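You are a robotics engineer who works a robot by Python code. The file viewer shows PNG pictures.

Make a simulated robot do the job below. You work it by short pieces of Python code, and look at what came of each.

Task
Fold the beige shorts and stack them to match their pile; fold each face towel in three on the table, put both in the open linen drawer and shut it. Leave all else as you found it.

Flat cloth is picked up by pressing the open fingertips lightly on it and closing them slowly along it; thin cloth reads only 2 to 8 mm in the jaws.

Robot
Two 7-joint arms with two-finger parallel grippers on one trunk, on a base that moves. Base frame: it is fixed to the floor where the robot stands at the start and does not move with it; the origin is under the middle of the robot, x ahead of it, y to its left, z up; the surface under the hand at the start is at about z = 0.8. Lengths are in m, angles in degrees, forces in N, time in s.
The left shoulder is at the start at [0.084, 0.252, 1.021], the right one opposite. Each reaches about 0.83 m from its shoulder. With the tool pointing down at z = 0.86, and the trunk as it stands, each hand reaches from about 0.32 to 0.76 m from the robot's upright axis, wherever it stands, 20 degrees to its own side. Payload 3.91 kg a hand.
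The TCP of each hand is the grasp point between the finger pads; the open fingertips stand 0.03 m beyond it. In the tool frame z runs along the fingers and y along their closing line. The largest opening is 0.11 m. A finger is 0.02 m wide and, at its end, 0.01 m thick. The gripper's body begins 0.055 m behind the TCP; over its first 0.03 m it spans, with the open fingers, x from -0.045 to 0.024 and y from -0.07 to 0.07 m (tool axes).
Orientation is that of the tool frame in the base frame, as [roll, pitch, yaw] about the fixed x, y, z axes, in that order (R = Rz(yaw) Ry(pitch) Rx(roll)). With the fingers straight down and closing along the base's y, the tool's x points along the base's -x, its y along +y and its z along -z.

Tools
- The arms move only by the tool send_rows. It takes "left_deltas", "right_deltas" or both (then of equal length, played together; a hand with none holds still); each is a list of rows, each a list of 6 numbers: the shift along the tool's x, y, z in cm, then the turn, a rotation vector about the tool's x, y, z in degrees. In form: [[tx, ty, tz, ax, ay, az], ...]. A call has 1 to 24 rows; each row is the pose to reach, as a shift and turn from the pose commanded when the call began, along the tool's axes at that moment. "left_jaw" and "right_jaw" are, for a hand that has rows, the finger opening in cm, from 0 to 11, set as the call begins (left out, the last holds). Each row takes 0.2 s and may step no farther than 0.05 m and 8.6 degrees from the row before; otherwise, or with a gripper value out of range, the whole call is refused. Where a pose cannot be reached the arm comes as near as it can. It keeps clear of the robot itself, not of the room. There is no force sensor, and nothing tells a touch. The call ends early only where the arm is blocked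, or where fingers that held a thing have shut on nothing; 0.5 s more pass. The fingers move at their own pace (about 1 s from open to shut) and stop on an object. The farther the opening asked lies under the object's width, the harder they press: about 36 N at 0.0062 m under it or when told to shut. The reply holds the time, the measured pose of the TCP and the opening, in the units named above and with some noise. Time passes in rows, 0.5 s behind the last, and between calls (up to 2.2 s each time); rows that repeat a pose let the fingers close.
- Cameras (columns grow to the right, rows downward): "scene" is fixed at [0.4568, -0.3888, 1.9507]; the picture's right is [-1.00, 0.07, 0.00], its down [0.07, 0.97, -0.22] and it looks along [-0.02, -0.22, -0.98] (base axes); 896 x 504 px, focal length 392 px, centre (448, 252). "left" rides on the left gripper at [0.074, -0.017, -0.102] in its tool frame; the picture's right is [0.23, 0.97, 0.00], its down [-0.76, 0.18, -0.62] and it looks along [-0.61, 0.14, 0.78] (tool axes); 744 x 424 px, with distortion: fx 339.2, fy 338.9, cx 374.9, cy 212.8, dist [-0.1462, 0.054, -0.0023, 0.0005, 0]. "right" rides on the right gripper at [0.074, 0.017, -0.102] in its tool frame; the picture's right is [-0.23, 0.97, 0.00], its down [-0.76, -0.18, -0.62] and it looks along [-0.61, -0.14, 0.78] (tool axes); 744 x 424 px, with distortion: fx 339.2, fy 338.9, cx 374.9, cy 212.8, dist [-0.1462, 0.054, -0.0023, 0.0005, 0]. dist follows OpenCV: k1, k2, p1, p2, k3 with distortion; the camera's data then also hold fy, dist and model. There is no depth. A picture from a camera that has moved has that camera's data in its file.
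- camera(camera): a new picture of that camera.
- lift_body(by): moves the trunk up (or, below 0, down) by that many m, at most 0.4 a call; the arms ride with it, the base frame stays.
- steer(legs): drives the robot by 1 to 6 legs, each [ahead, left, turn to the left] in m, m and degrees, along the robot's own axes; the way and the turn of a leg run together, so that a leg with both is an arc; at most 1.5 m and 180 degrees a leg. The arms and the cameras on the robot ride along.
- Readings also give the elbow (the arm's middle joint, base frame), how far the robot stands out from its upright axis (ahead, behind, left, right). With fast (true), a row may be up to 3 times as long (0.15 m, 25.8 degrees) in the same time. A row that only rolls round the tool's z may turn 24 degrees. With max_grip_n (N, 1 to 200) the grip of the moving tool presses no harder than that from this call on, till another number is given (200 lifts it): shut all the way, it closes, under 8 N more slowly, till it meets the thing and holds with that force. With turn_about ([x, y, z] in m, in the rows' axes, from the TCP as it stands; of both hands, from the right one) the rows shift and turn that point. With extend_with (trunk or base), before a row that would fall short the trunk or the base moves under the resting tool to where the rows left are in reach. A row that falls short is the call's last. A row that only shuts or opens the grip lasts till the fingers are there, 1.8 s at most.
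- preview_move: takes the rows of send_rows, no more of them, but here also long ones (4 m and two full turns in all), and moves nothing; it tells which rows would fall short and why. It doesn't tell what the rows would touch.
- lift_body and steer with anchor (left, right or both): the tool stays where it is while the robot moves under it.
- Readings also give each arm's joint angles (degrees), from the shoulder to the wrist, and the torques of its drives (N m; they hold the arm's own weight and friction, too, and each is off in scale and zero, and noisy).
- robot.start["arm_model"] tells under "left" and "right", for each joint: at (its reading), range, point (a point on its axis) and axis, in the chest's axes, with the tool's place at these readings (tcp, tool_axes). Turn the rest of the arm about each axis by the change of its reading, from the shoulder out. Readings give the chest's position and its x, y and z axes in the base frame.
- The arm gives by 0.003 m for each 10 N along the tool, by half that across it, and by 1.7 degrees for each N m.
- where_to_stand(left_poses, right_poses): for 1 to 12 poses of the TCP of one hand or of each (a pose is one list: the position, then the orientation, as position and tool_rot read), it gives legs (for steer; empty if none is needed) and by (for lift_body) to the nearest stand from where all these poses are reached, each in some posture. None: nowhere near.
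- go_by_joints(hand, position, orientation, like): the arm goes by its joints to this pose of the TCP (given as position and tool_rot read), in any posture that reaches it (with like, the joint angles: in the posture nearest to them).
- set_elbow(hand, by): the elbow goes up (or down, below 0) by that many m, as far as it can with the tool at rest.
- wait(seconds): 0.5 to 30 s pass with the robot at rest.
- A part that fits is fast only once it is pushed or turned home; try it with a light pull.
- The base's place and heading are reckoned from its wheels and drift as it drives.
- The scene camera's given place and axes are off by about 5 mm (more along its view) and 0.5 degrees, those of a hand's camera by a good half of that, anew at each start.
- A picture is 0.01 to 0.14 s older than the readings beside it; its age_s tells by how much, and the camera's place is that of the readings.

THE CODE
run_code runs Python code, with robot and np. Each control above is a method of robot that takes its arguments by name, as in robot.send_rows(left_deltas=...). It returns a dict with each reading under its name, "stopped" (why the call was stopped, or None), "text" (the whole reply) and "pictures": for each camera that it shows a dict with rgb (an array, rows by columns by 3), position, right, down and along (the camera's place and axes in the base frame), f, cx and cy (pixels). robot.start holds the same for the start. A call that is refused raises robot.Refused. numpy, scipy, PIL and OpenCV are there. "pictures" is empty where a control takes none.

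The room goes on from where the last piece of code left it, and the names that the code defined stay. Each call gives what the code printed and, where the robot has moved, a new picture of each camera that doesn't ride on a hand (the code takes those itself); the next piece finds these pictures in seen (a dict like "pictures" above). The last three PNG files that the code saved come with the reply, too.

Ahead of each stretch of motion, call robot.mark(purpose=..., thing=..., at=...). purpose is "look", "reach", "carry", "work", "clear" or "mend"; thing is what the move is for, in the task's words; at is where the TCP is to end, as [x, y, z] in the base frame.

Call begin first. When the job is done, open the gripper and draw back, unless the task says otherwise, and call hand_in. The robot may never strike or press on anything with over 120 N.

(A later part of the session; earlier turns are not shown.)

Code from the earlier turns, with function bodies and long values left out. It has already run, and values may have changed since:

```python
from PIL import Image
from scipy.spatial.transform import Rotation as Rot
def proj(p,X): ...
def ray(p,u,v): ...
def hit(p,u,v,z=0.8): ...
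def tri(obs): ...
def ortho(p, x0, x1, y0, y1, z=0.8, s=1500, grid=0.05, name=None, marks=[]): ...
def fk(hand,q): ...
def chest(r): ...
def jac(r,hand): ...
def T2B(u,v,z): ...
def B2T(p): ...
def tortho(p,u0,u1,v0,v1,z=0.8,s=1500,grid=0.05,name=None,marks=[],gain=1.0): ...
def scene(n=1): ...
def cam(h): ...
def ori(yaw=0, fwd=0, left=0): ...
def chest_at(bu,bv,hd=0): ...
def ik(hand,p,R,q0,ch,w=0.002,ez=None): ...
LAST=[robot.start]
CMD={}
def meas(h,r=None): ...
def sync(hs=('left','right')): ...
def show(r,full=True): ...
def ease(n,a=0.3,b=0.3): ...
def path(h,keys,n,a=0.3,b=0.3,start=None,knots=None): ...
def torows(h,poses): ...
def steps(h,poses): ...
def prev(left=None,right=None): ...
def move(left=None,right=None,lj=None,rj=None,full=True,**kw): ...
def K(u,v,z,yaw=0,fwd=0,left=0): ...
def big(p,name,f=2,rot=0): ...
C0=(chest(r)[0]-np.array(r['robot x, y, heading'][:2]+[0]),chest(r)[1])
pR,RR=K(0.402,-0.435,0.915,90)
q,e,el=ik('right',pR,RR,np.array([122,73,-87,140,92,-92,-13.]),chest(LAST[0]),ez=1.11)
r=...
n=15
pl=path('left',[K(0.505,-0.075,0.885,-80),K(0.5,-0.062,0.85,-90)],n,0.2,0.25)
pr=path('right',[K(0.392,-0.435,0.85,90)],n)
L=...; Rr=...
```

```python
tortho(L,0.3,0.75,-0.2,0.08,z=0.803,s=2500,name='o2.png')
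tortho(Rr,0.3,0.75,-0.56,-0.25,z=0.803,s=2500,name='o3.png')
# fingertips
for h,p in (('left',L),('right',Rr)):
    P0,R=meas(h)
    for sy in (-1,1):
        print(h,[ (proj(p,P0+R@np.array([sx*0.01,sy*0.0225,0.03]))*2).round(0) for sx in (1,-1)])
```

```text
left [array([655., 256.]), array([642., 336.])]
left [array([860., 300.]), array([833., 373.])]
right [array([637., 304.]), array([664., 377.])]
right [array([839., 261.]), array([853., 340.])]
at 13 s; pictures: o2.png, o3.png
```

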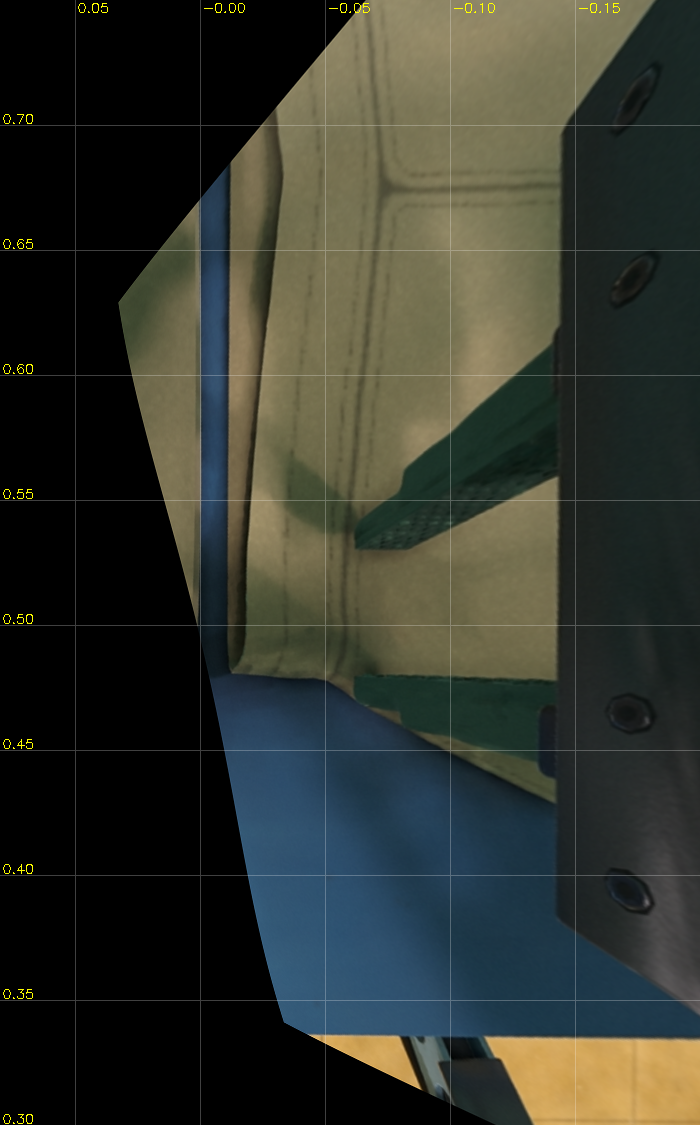

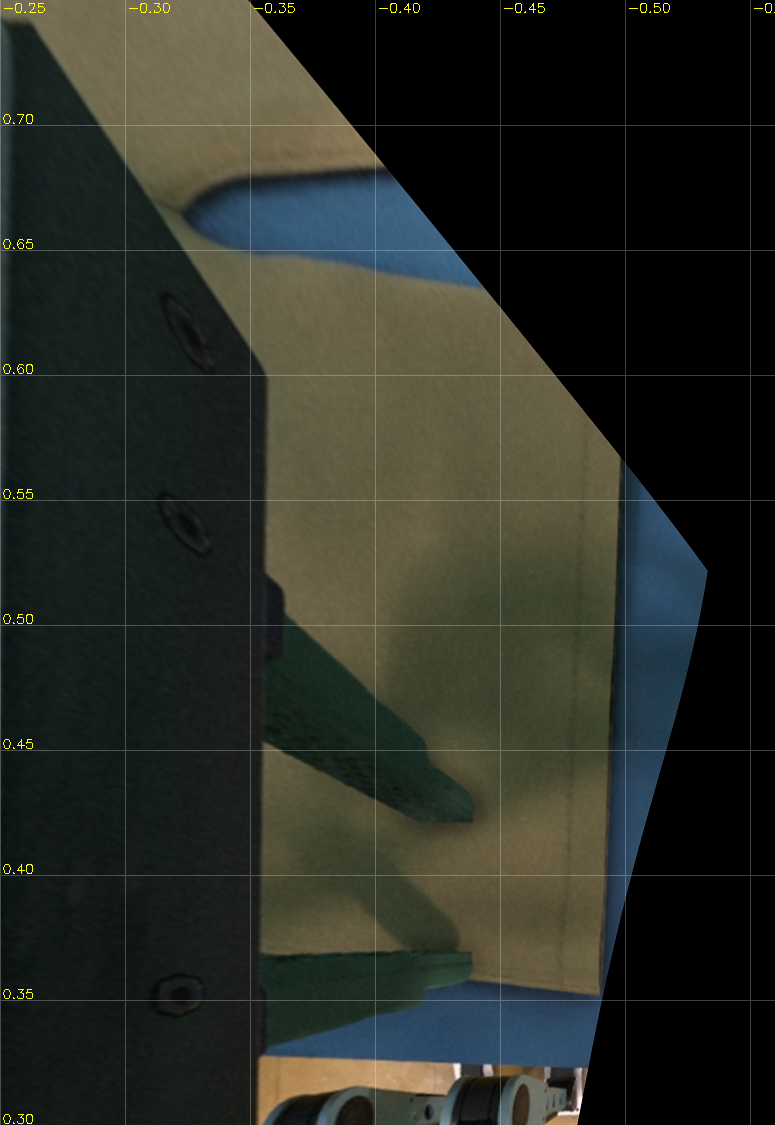

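```python
REF={}
def setref(hs=('left','right')):
    for h in hs: REF[h]=np.array(LAST[0][h+'_joint torques'])
def force(hs=('left','right')):
    r=LAST[0]; out={}
    for h in hs:
        J=jac(r,h); dt=np.array(r[h+'_joint torques'])-REF[h]
        w=np.array([1,1,1,1,3,3,3.])
        F=np.linalg.lstsq(J[:3].T*w[:,None],-dt*w,rcond=None)[0]
        out[h]=B2T(F).round(1)
    print('force on tool',out); return out
setref()
pl=path('left',[K(0.501,-0.062,0.833,-90)],4); pr=path('right',[K(0.390,-0.435,0.833,90)],4)
move(pl,pr); force()
L=cam('left');Rr=cam('right');big(L,'l.png');big(Rr,'r.png')
```

```text
t 13.7 stopped None base [0.0005, -0.1925, -0.0] chest [0.0536, -0.1939, 1.1073]
  left T [ 0.501  -0.0619  0.8348] err [0.  0.1 1.8] ang 0.1 gap 0.0449
     q [114.9, 23.5, -96.0, 99.0, 84.0, -82.8, -21.2] tau [15.79, -1.79, 7.4, 1.73, 0.12, 0.04, 0.04] el [0.36 0.21 1.07]
  right T [ 0.3901 -0.4355  0.8334] err [-0.  -0.6  0.4] ang 0.3 gap 0.0449
     q [111.8, 72.5, -98.4, 140.4, 76.1, -81.7, -13.4] tau [8.4, 2.63, 5.94, 1.93, 0.1, -0.16, 0.04] el [ 0.29 -0.72  1.08]
force on tool {'left': array([0.4, 0.5, 2.2]), 'right': array([ 1.1,  0.9, -0.7])}
at 14 s; pictures: scene, l.png, r.png
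```

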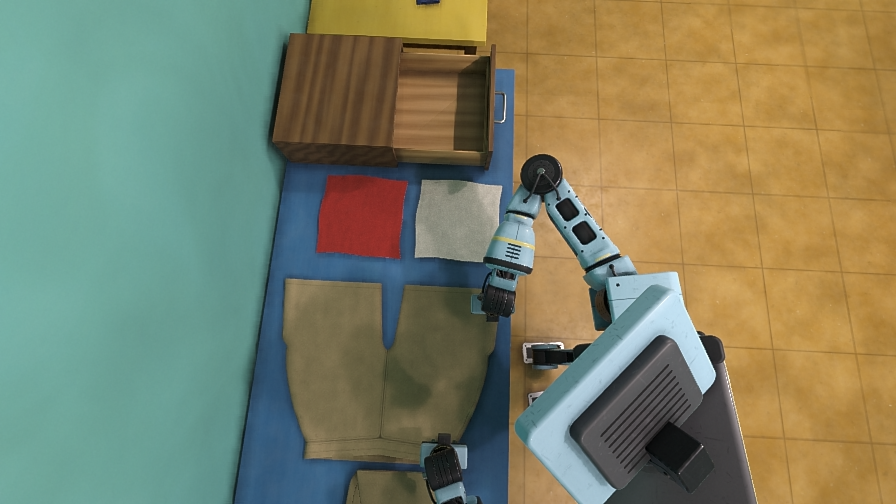

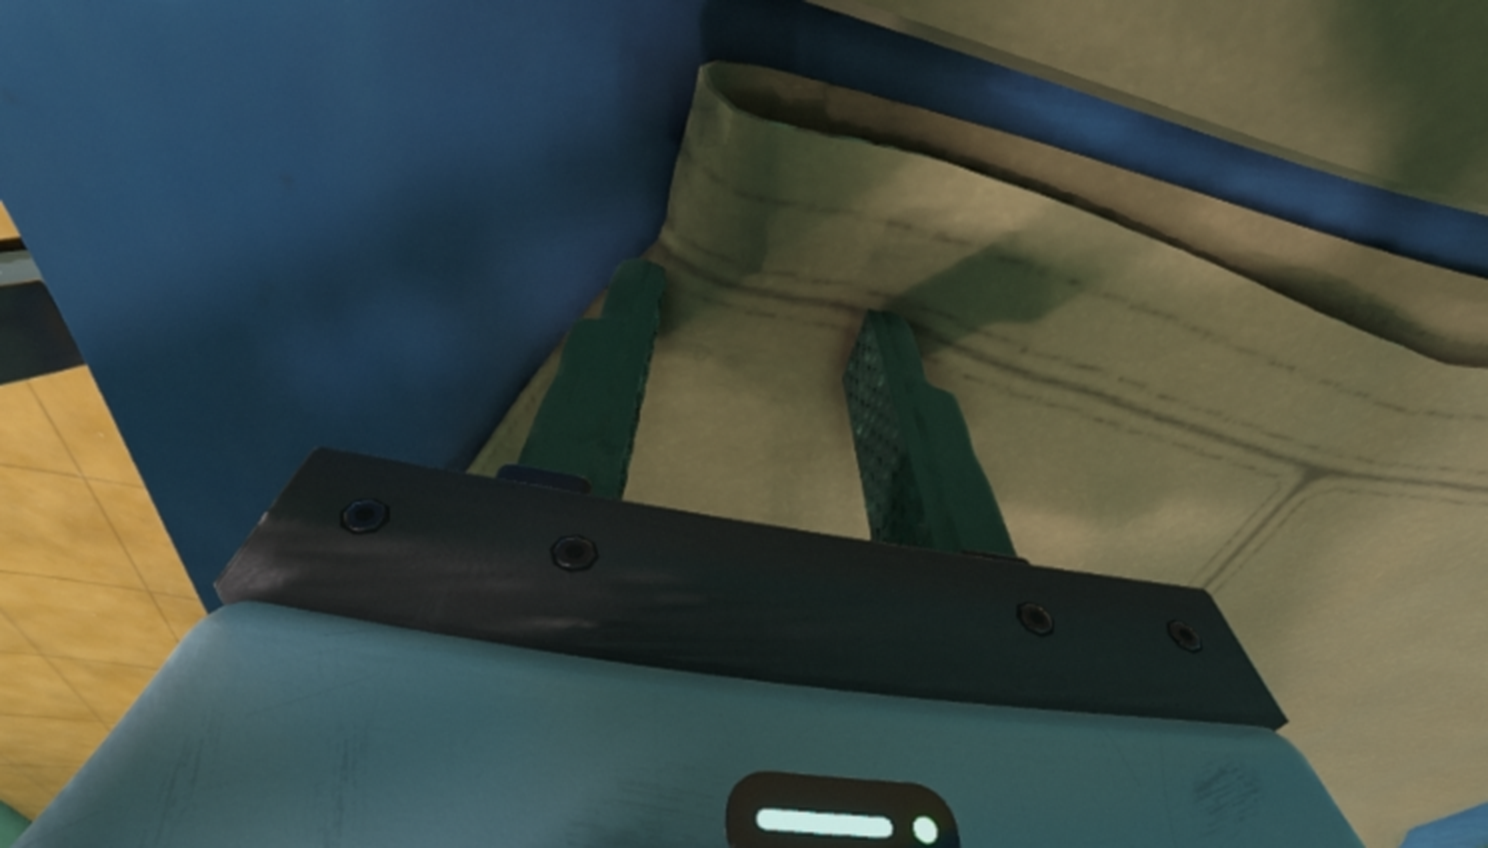

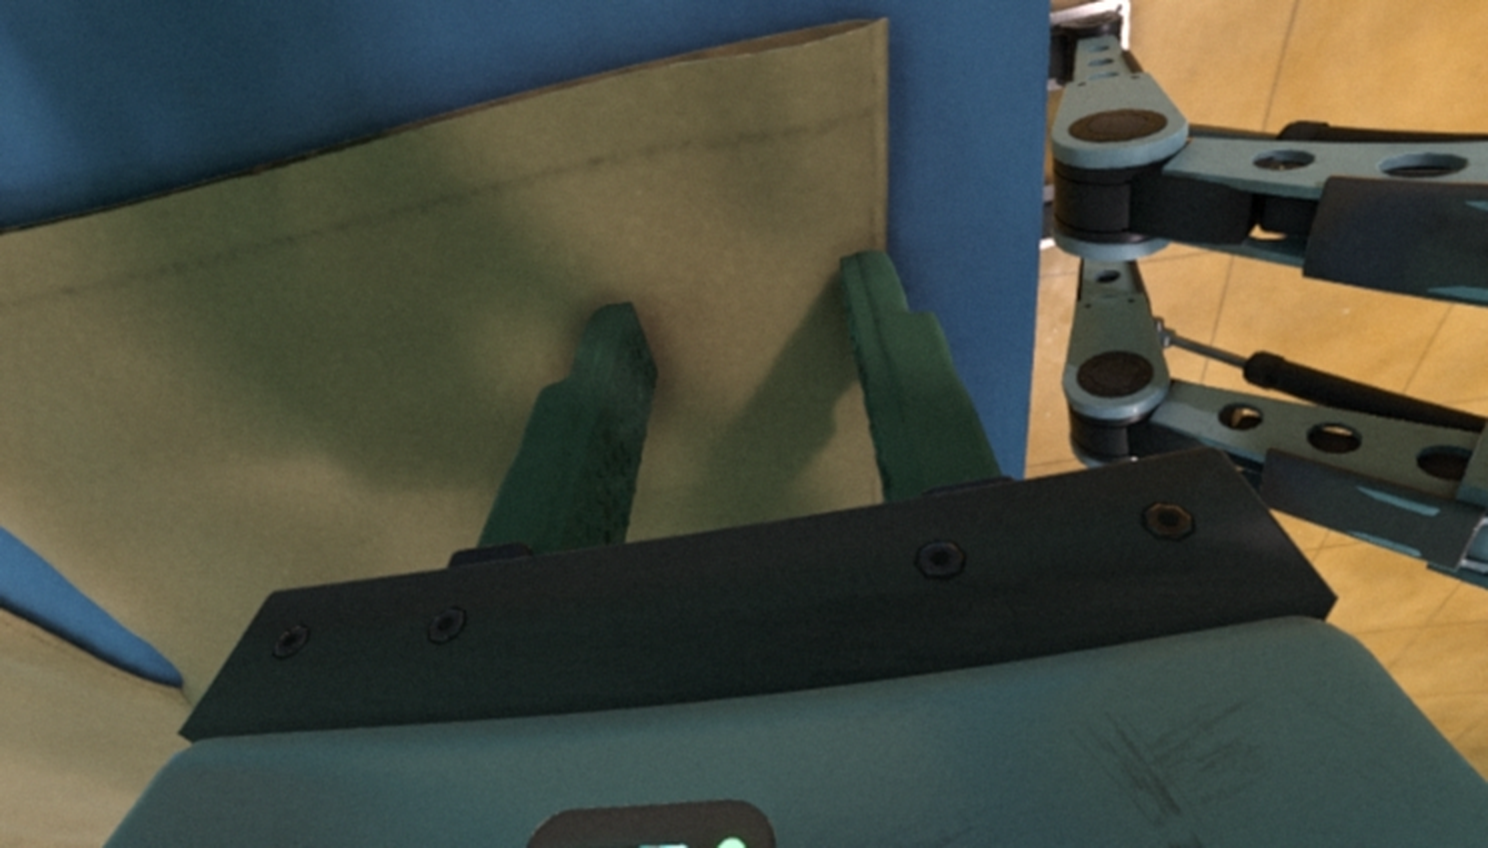

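```python
setref(['right'])
move([K(0.501,-0.062,0.8322,-90)],[K(0.390,-0.435,0.830,90)]); force()
```

```text
t 14.1 stopped None base [0.0006, -0.1925, -0.0] chest [0.0537, -0.194, 1.1073]
  left T [ 0.501  -0.0617  0.8347] err [0.  0.3 2.5] ang 0.2 gap 0.0449
     q [114.9, 23.6, -96.0, 99.1, 83.9, -82.8, -21.2] tau [14.84, -0.81, 6.88, 1.01, 0.07, 0.03, -0.03] el [0.36 0.21 1.07]
  right T [ 0.3902 -0.4353  0.8325] err [ 0.2 -0.4  2.5] ang 0.1 gap 0.0449
     q [111.6, 72.4, -98.5, 140.4, 75.8, -81.6, -13.4] tau [6.57, 2.18, 4.38, 1.32, 0.19, -0.11, 0.15] el [ 0.29 -0.72  1.07]
force on tool {'left': array([-0.3, -0.3,  4.5]), 'right': array([ 0.1, -0.5,  6.9])}
at 14 s; pictures: scene
```

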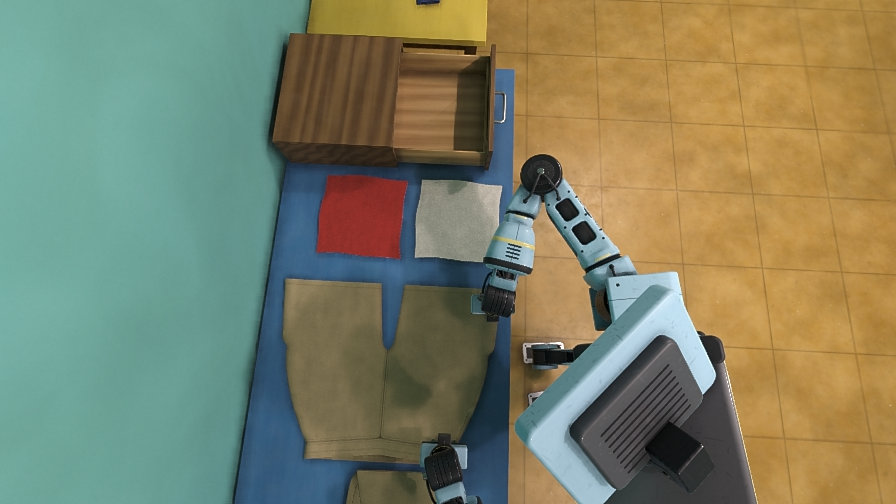

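```python
pl=path('left',[K(0.517,-0.062,0.8325,-90)],4,0,0); pr=path('right',[K(0.406,-0.435,0.8305,90)],4,0,0)
move(pl,pr,lj=0,rj=0,max_grip_n=7.5); force()
L=cam('left');Rr=cam('right');big(L,'l.png');big(Rr,'r.png')
```

```text
Traceback (most recent call last):
  File "code16", line 1, in <module>
    pl=path('left',[K(0.517,-0.062,0.8325,-90)],4,0,0); pr=path('right',[K(0.406,-0.435,0.8305,90)],4,0,0)
  File "code7", line 33, in path
    return [(np.array(f(t)),sl(min(t,s[-1])).as_matrix()) for t in ease(n,a,b)]
                                                                   ~~~~^^^^^^^
  File "code7", line 22, in ease
    v=np.minimum(1,np.minimum(t/a if a else 1,(1-t)/b if b else 1)); s=np.cumsum(v); s/=s[-1]
                                                                                     ^^^^^^^^
numpy._core._exceptions._UFuncOutputCastingError: Cannot cast ufunc 'divide' output from dtype('float64') to dtype('int64') with casting rule 'same_kind'
at 14 s; pictures: none, as the robot has not moved
```

```python
def ease(n,a=0.3,b=0.3):
    t=(np.arange(n*20)+.5)/(n*20)
    v=np.minimum(1.,np.minimum(t/max(a,1e-6),(1-t)/max(b,1e-6))); s=np.cumsum(v); s=s/s[-1]
    return s[19::20]
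pl=path('left',[K(0.517,-0.062,0.8325,-90)],4,0,0); pr=path('right',[K(0.406,-0.435,0.8305,90)],4,0,0)
move(pl,pr,lj=0,rj=0,max_grip_n=7.5); force()
L=cam('left');Rr=cam('right');big(L,'l.png');big(Rr,'r.png')
```

```text
t 15.4 stopped None base [0.0006, -0.1925, -0.0] chest [0.0536, -0.194, 1.1073]
  left T [ 0.5166 -0.0625  0.8352] err [-0.5 -0.5  2.7] ang 0.4 gap 0.0275
     q [114.7, 22.2, -95.5, 95.1, 84.3, -82.9, -24.1] tau [15.69, -0.37, 7.19, 0.39, -0.05, -0.22, -0.01] el [0.37 0.2  1.07]
  right T [ 0.405  -0.4348  0.8328] err [-1.   0.4  2.3] ang 0.1 gap 0.0282
     q [111.8, 71.3, -97.7, 137.6, 76.8, -81.5, -15.4] tau [7.86, 2.76, 5.09, 0.85, -0.02, -0.11, 0.08] el [ 0.3  -0.72  1.07]
force on tool {'left': array([-0.6, -1.7,  2.8]), 'right': array([-1.2,  0.2,  3.9])}
at 15 s; pictures: scene, l.png, r.png
```

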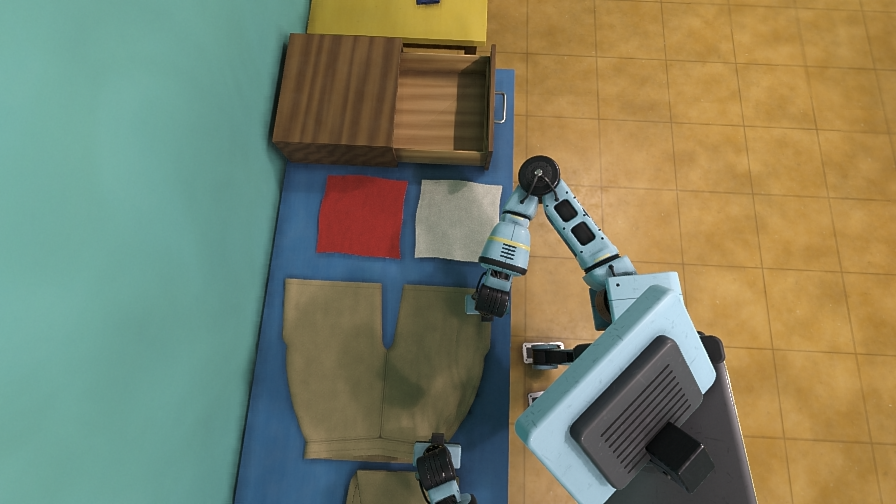

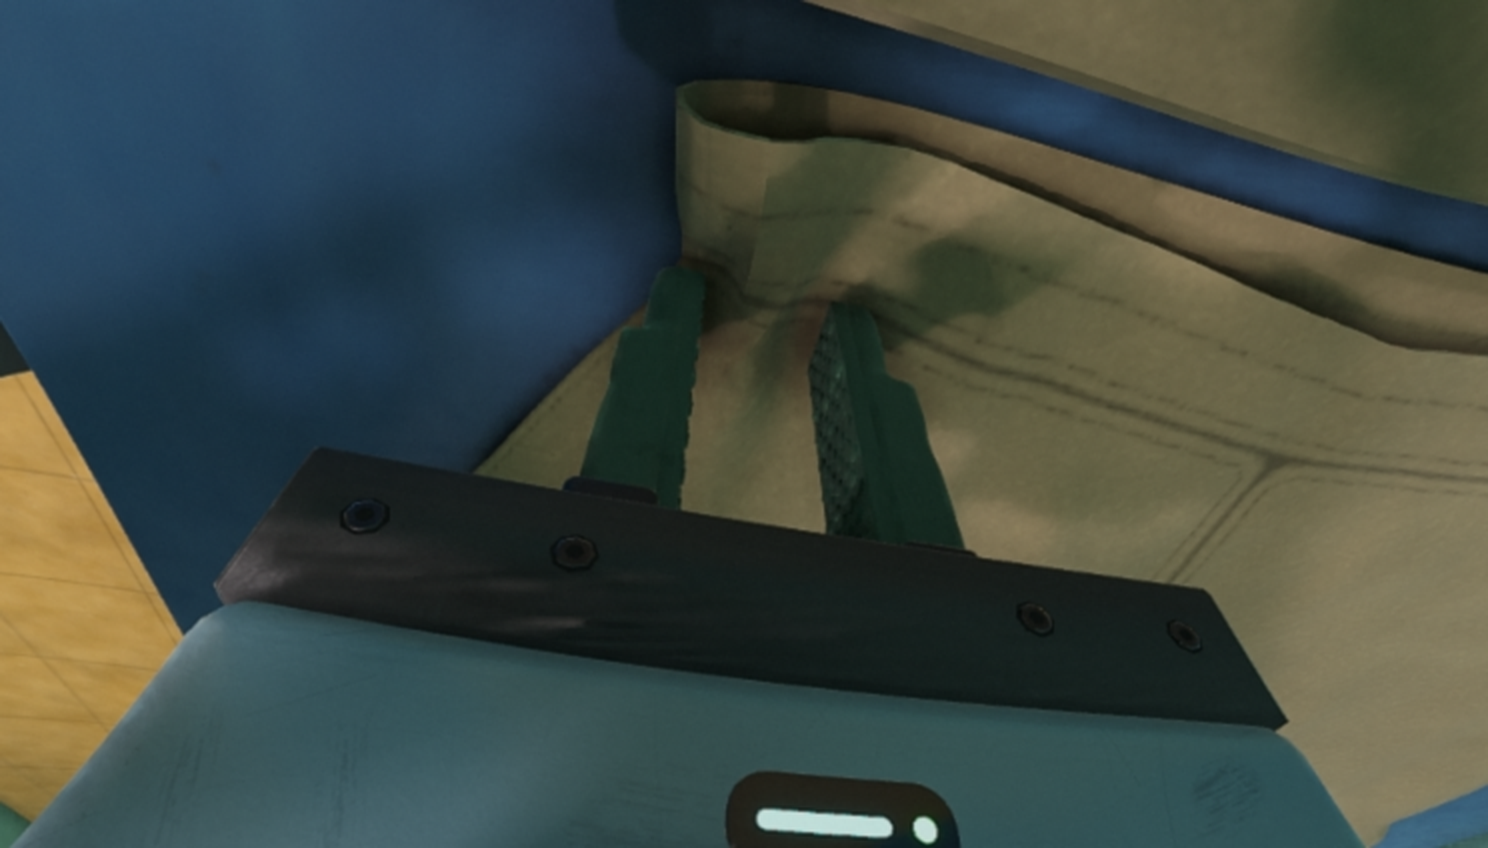

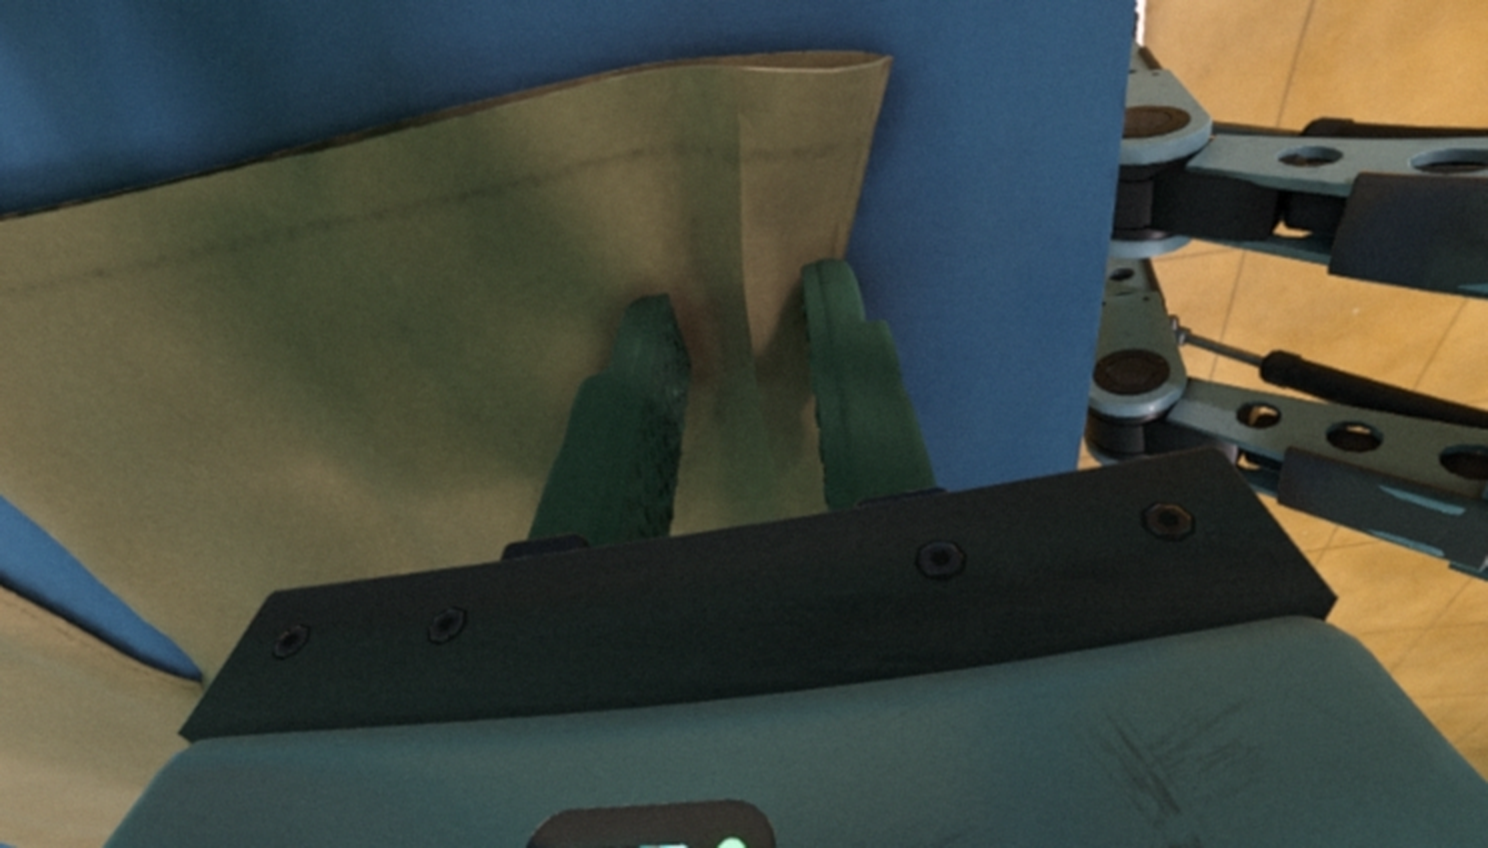

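```python
print(robot.camera(camera='left').keys())
pl=path('left',[K(0.520,-0.062,0.8325,-90)],3,0,0); pr=path('right',[K(0.409,-0.435,0.8305,90)],3,0,0)
move(pl,pr,lj=0,rj=0,max_grip_n=25); force()
L=cam('left');Rr=cam('right');big(L,'l.png');big(Rr,'r.png')
```

```text
dict_keys(['stopped', 'text', 'taken', 'pictures'])
t 16.5 stopped None base [0.0005, -0.1925, -0.0] chest [0.0536, -0.1941, 1.1073]
  left T [ 0.5191 -0.0627  0.8355] err [-1.  -0.6  3. ] ang 0.3 gap 0.0088
     q [114.7, 21.9, -95.3, 94.3, 84.5, -83.1, -24.6] tau [15.99, -0.88, 6.59, 0.35, -0.4, -0.36, -0.07] el [0.37 0.2  1.07]
  right T [ 0.4086 -0.4351  0.8329] err [-0.5 -0.1  2.4] ang 0.2 gap 0.0048
     q [111.7, 71.1, -97.5, 137.0, 76.8, -81.5, -15.6] tau [7.66, 3.05, 4.74, 0.96, -0.1, -0.3, 0.13] el [ 0.3  -0.72  1.07]
force on tool {'left': array([-1.5, -2. ,  3.3]), 'right': array([-1. ,  1.2,  4.4])}
at 17 s; pictures: scene, l.png, r.png
```

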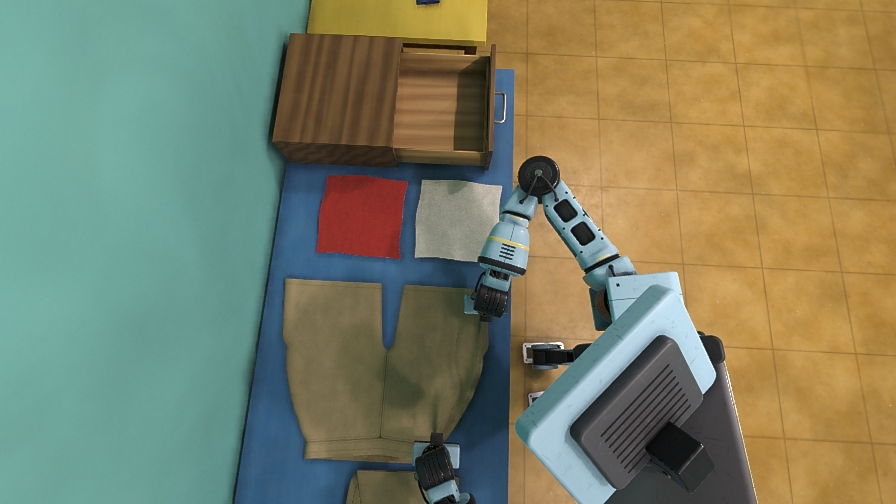

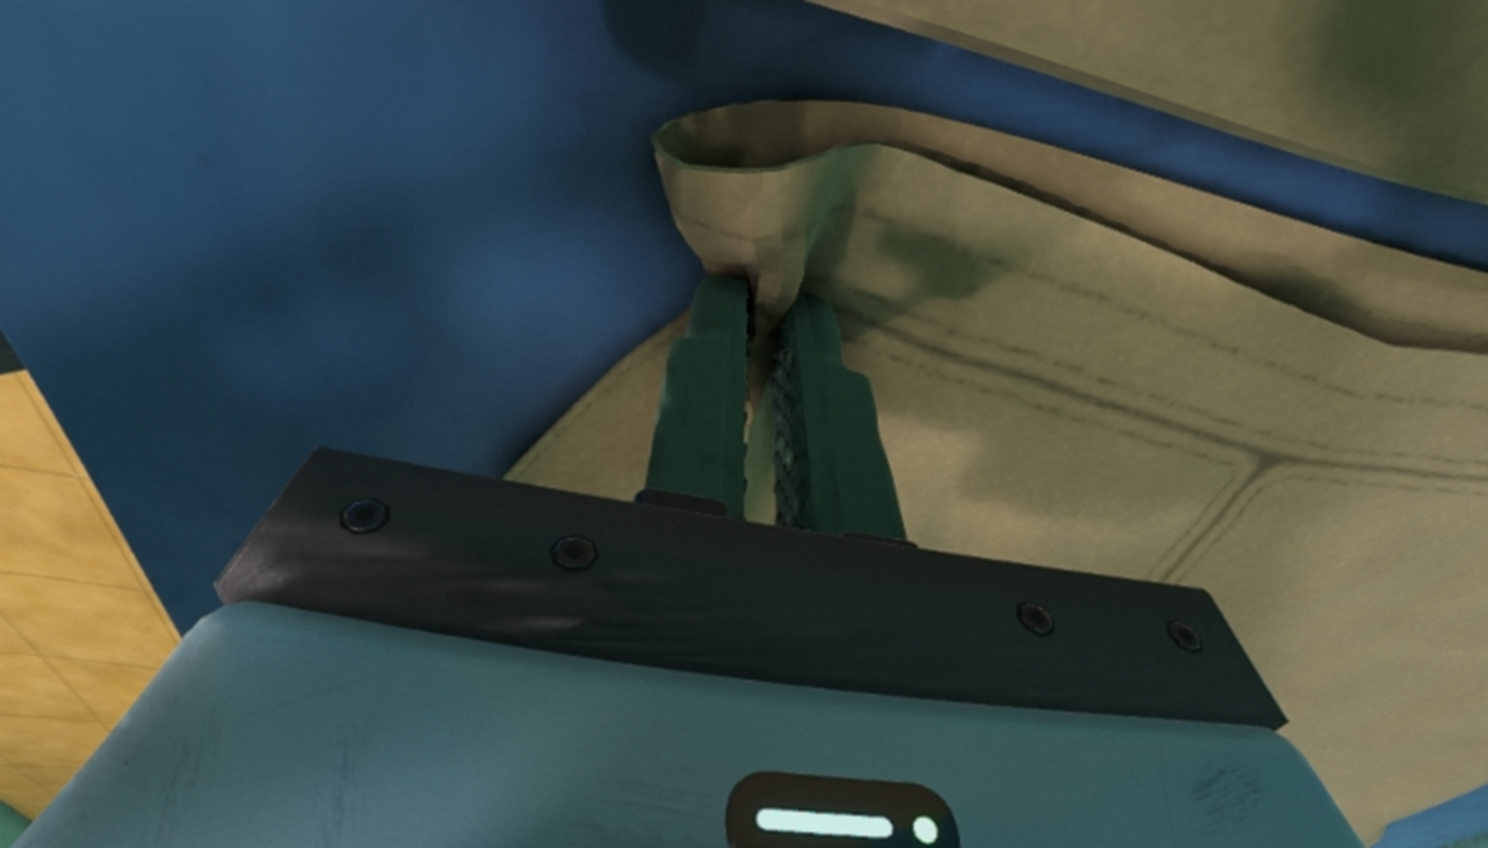

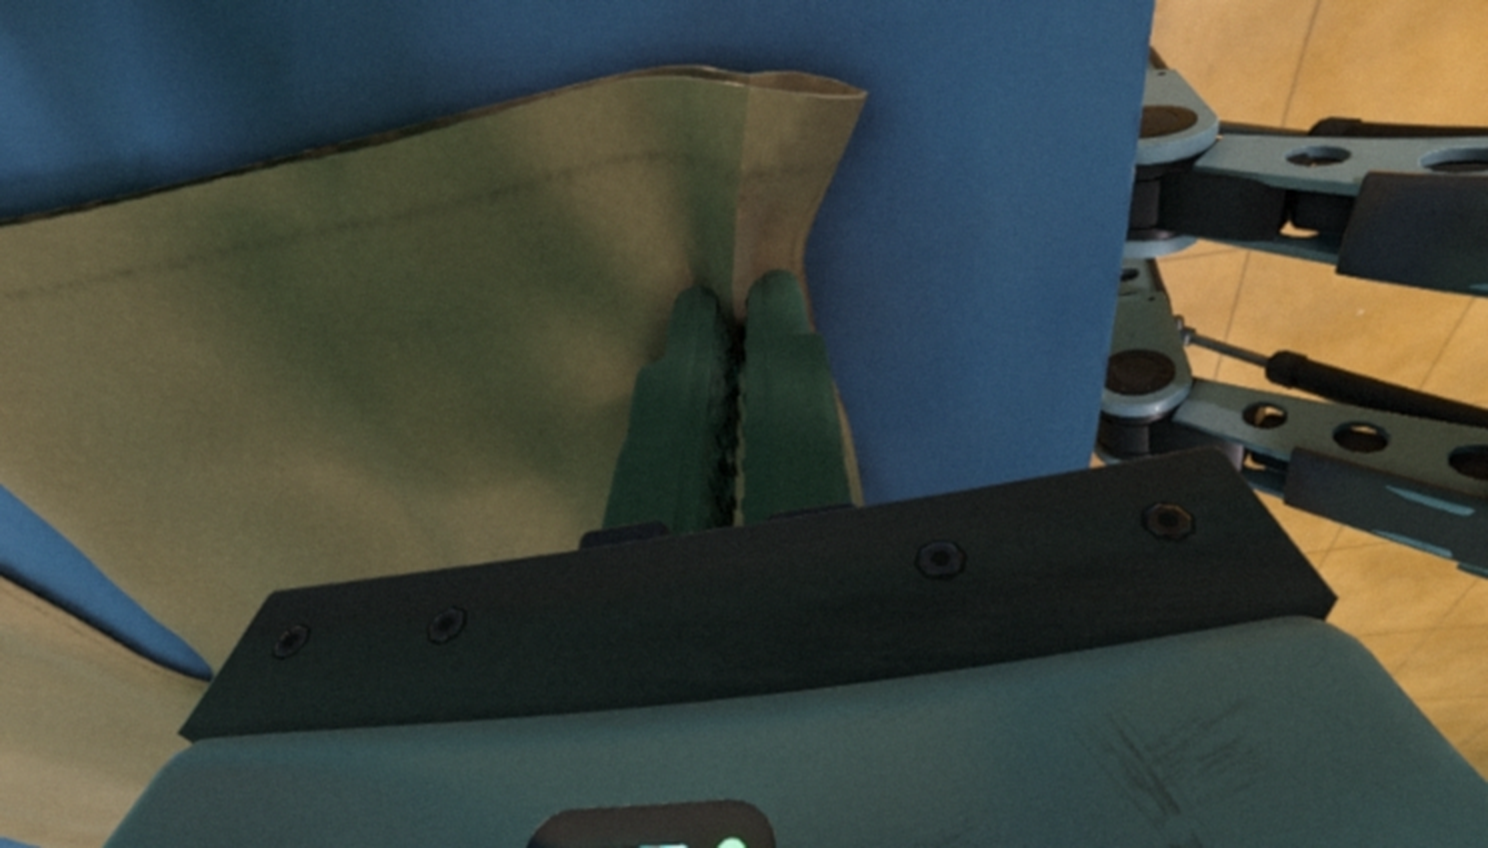

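```python
robot.mark(purpose='work',thing='beige shorts',at=list(T2B(0.935,-0.435,0.85)))
n=11
pl=path('left',[K(0.532,-0.063,0.88,-90),K(0.568,-0.064,0.928,-90)],n,knots=[0,0.45,1])
pr=path('right',[K(0.445,-0.434,0.92,90),K(0.553,-0.433,1.022,90)],n,knots=[0,0.45,1])
print([round(np.linalg.norm(a[0]-b[0]),3) for a,b in zip(pl,pr)])
if prev(pl,pr):
    move(pl,pr)
    L=cam('left');Rr=cam('right');big(L,'l.png');big(Rr,'r.png')
    S=scene(2); Image.fromarray(S['rgb']).crop((230,230,560,504)).resize((1320,1096),Image.LANCZOS).save('s.png')
```

```text
[np.float64(0.389), np.float64(0.388), np.float64(0.387), np.float64(0.385), np.float64(0.383), np.float64(0.382), np.float64(0.38), np.float64(0.38), np.float64(0.38), np.float64(0.381), np.float64(0.381)]
left max step [0.014 0.   ]
right max step [0.036 0.   ]
every row is in reach
t 19.2 stopped None base [0.0005, -0.1925, -0.0] chest [0.0542, -0.1942, 1.1078]
  left T [ 0.5679 -0.0639  0.9287] err [-0.1  0.1  0.7] ang 0.4 gap 0.0061
     q [122.6, 17.7, -90.2, 82.4, 92.5, -90.7, -33.0] tau [19.05, -0.53, 7.7, -0.45, -0.1, -0.28, 0.04] el [0.38 0.18 1.11]
  right T [ 0.5528 -0.4329  1.0223] err [-0.2  0.1  0.3] ang 0.3 gap 0.0051
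     q [132.4, 56.4, -86.4, 104.4, 100.1, -101.6, -33.7] tau [14.88, -0.43, 7.89, -1.07, -0.07, -0.07, 0.14] el [ 0.36 -0.67  1.14]
at 20 s; pictures: scene, l.png, r.png, s.png
```

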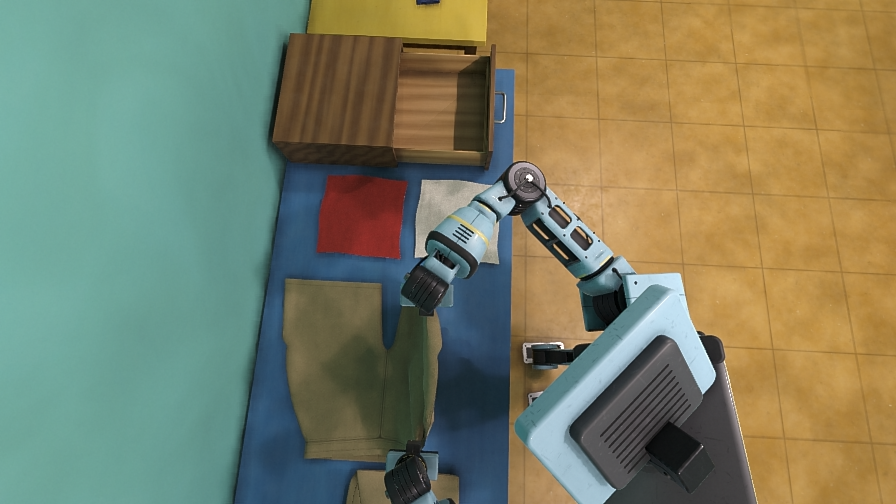

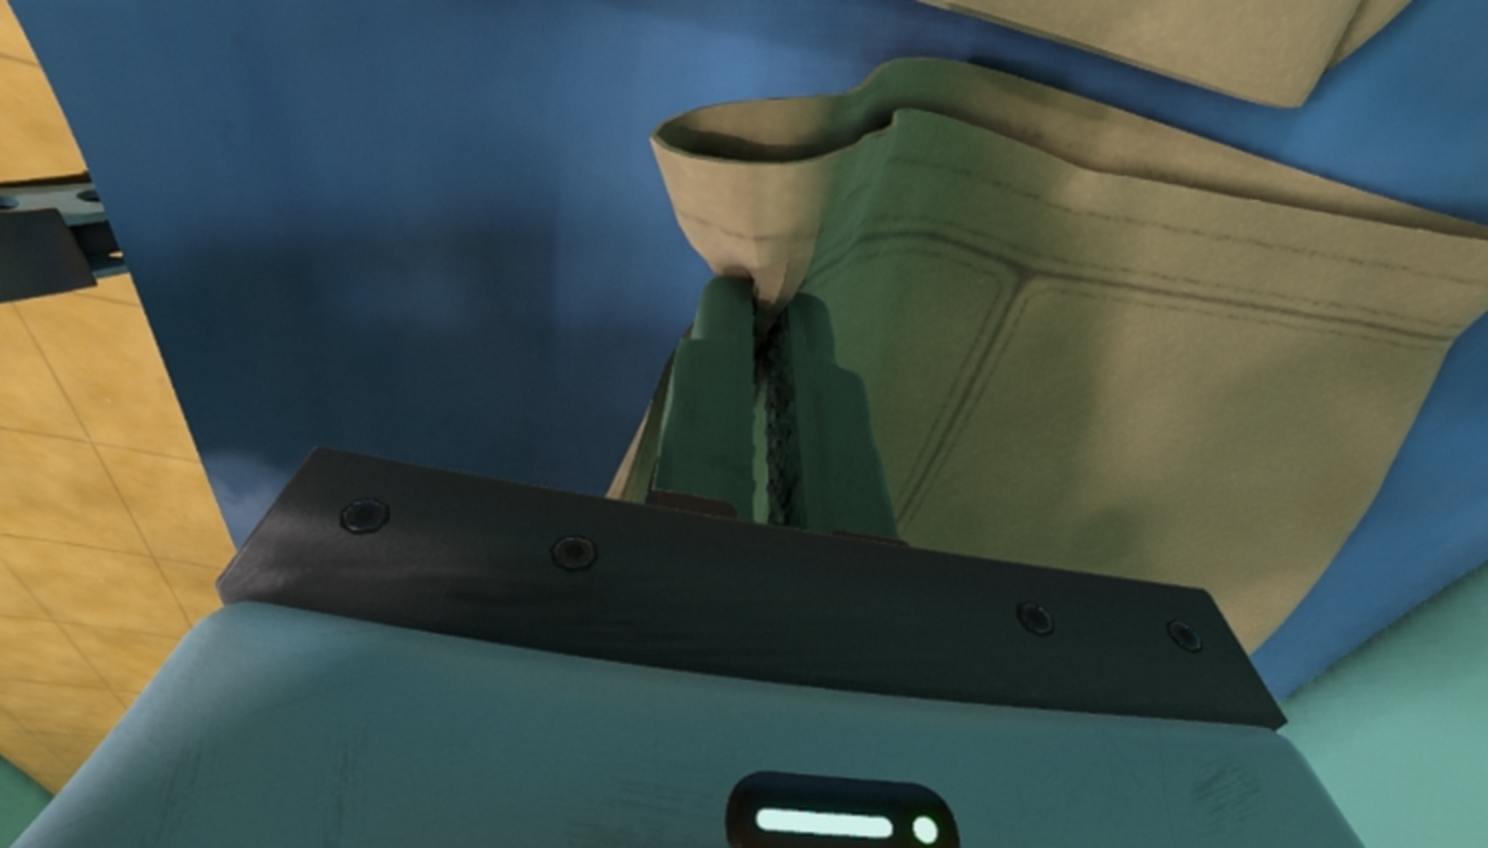

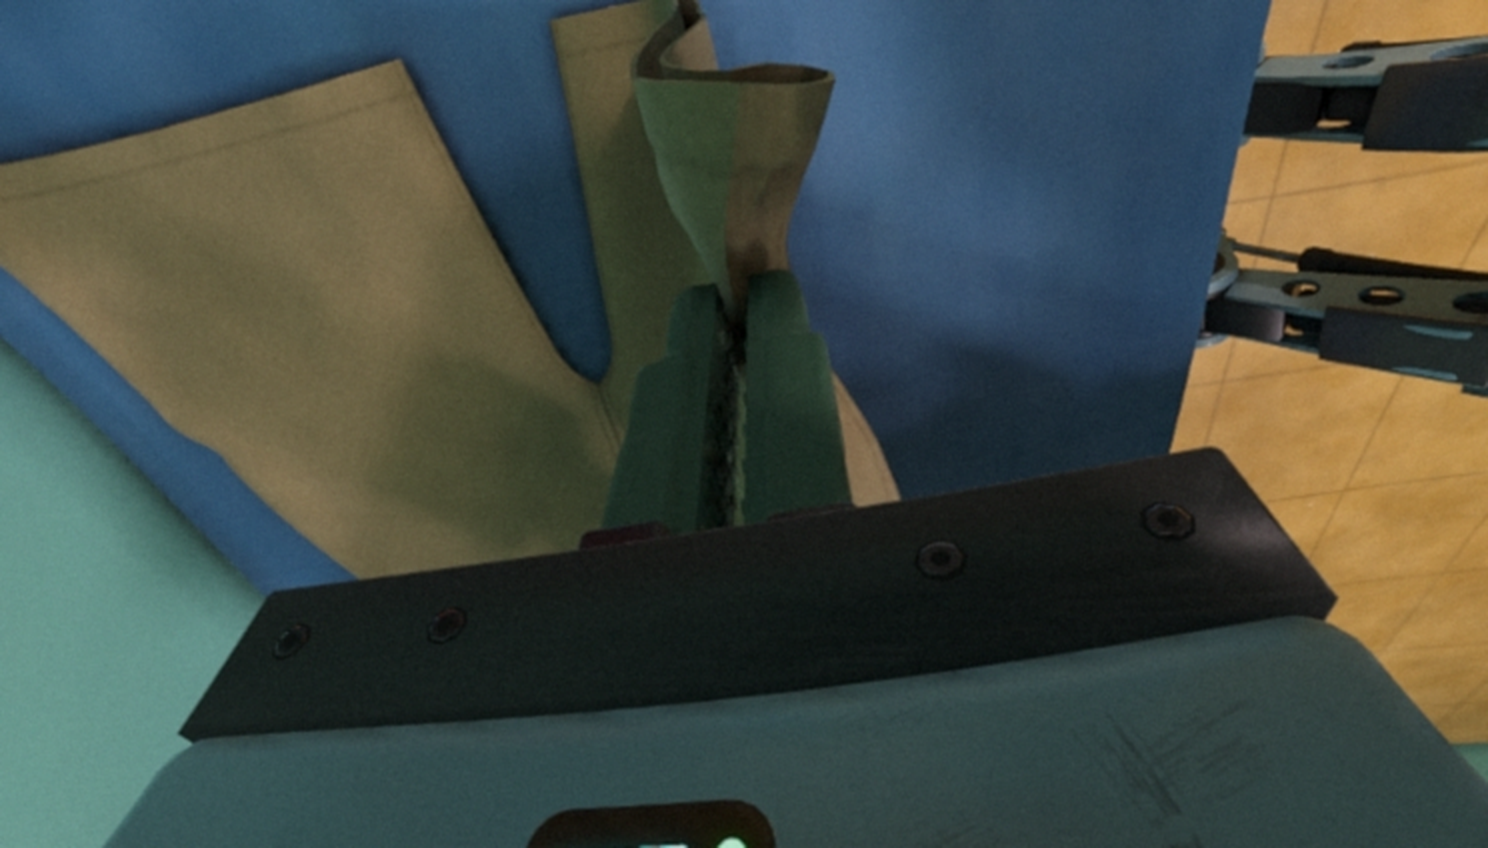

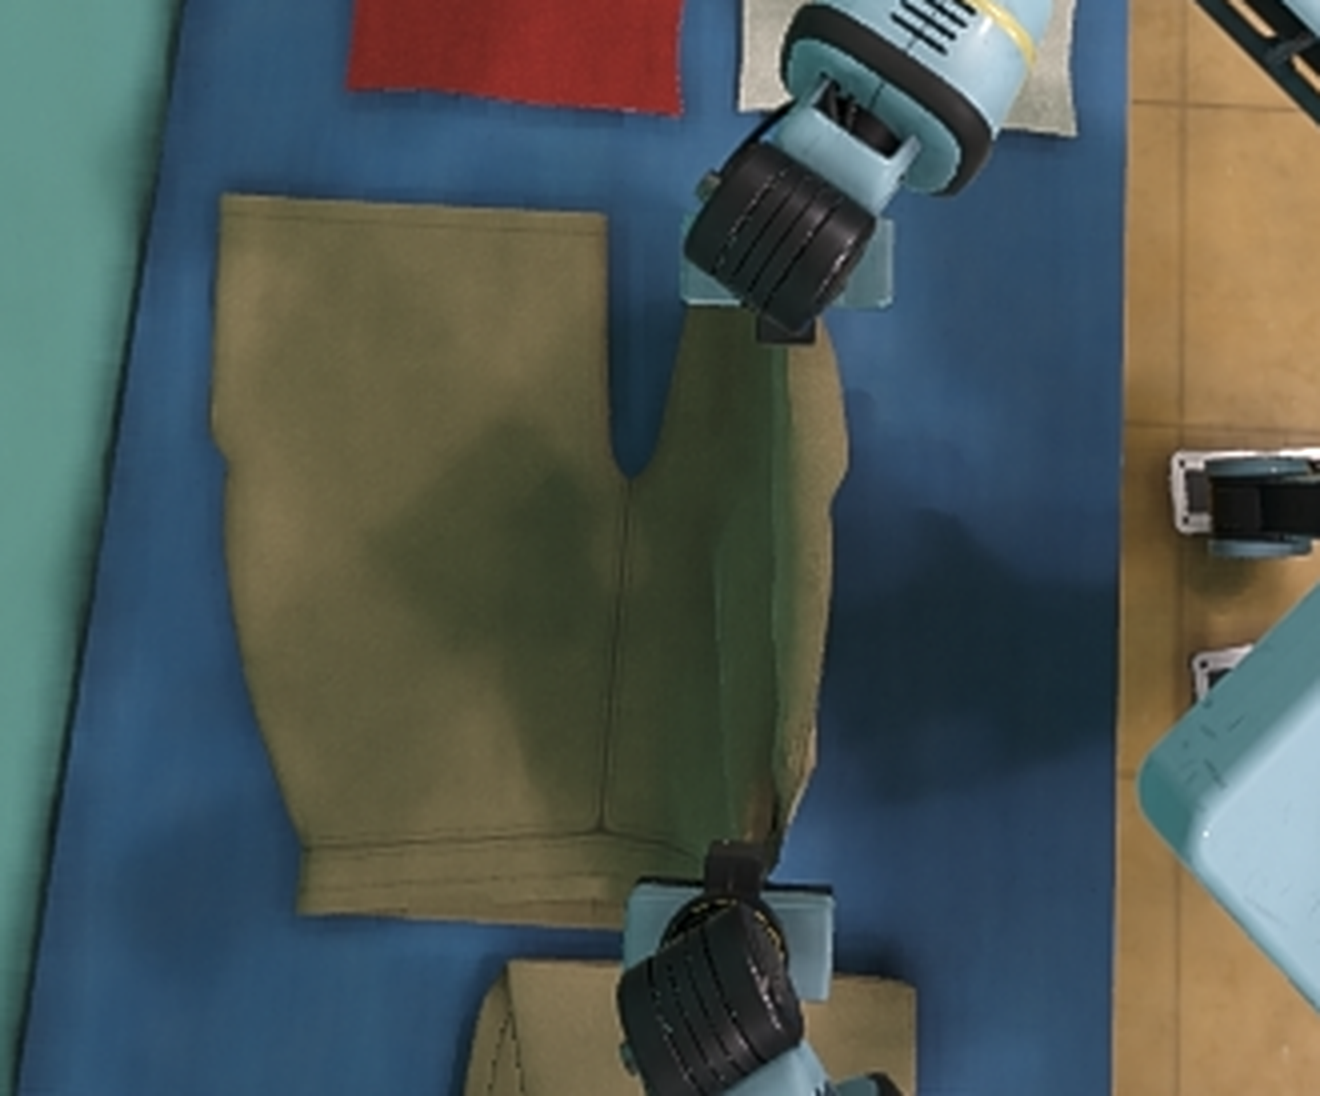

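```python
def steer(legs,**kw):
    r=robot.steer(legs=[[float(x) for x in l] for l in legs],**kw); LAST[0]=r; sync(); show(r)
    if r['stopped']: print(r['text'])
    return r
steer([[0.208,-0.026,0]])
def look(n=2):
    global L,Rr,S
    L=cam('left');Rr=cam('right');big(L,'l.png');big(Rr,'r.png')
    S=scene(n)
look(); tortho(S,0.28,1.08,-0.9,0.15,z=0.805,s=1400,name='o1.png');
```

```text
t 21.7 stopped None base [0.2055, -0.2184, 0.0] chest [0.2632, -0.2202, 1.1076]
  left T [ 0.7789 -0.0642  0.9281] err [0. 0. 0.] ang 0.0 gap 0.0061
     q [122.5, 17.6, -90.2, 82.3, 92.5, -90.7, -32.9] tau [18.76, -0.38, 8.03, -0.27, -0.05, -0.27, 0.03] el [0.59 0.18 1.11]
  right T [ 0.7637 -0.4332  1.0217] err [0. 0. 0.] ang 0.0 gap 0.0051
     q [132.3, 56.4, -86.4, 104.3, 100.1, -101.6, -33.8] tau [14.59, -1.1, 8.24, -1.18, 0.14, -0.23, 0.05] el [ 0.57 -0.67  1.14]
at 23 s; pictures: scene, l.png, r.png, o1.png
```

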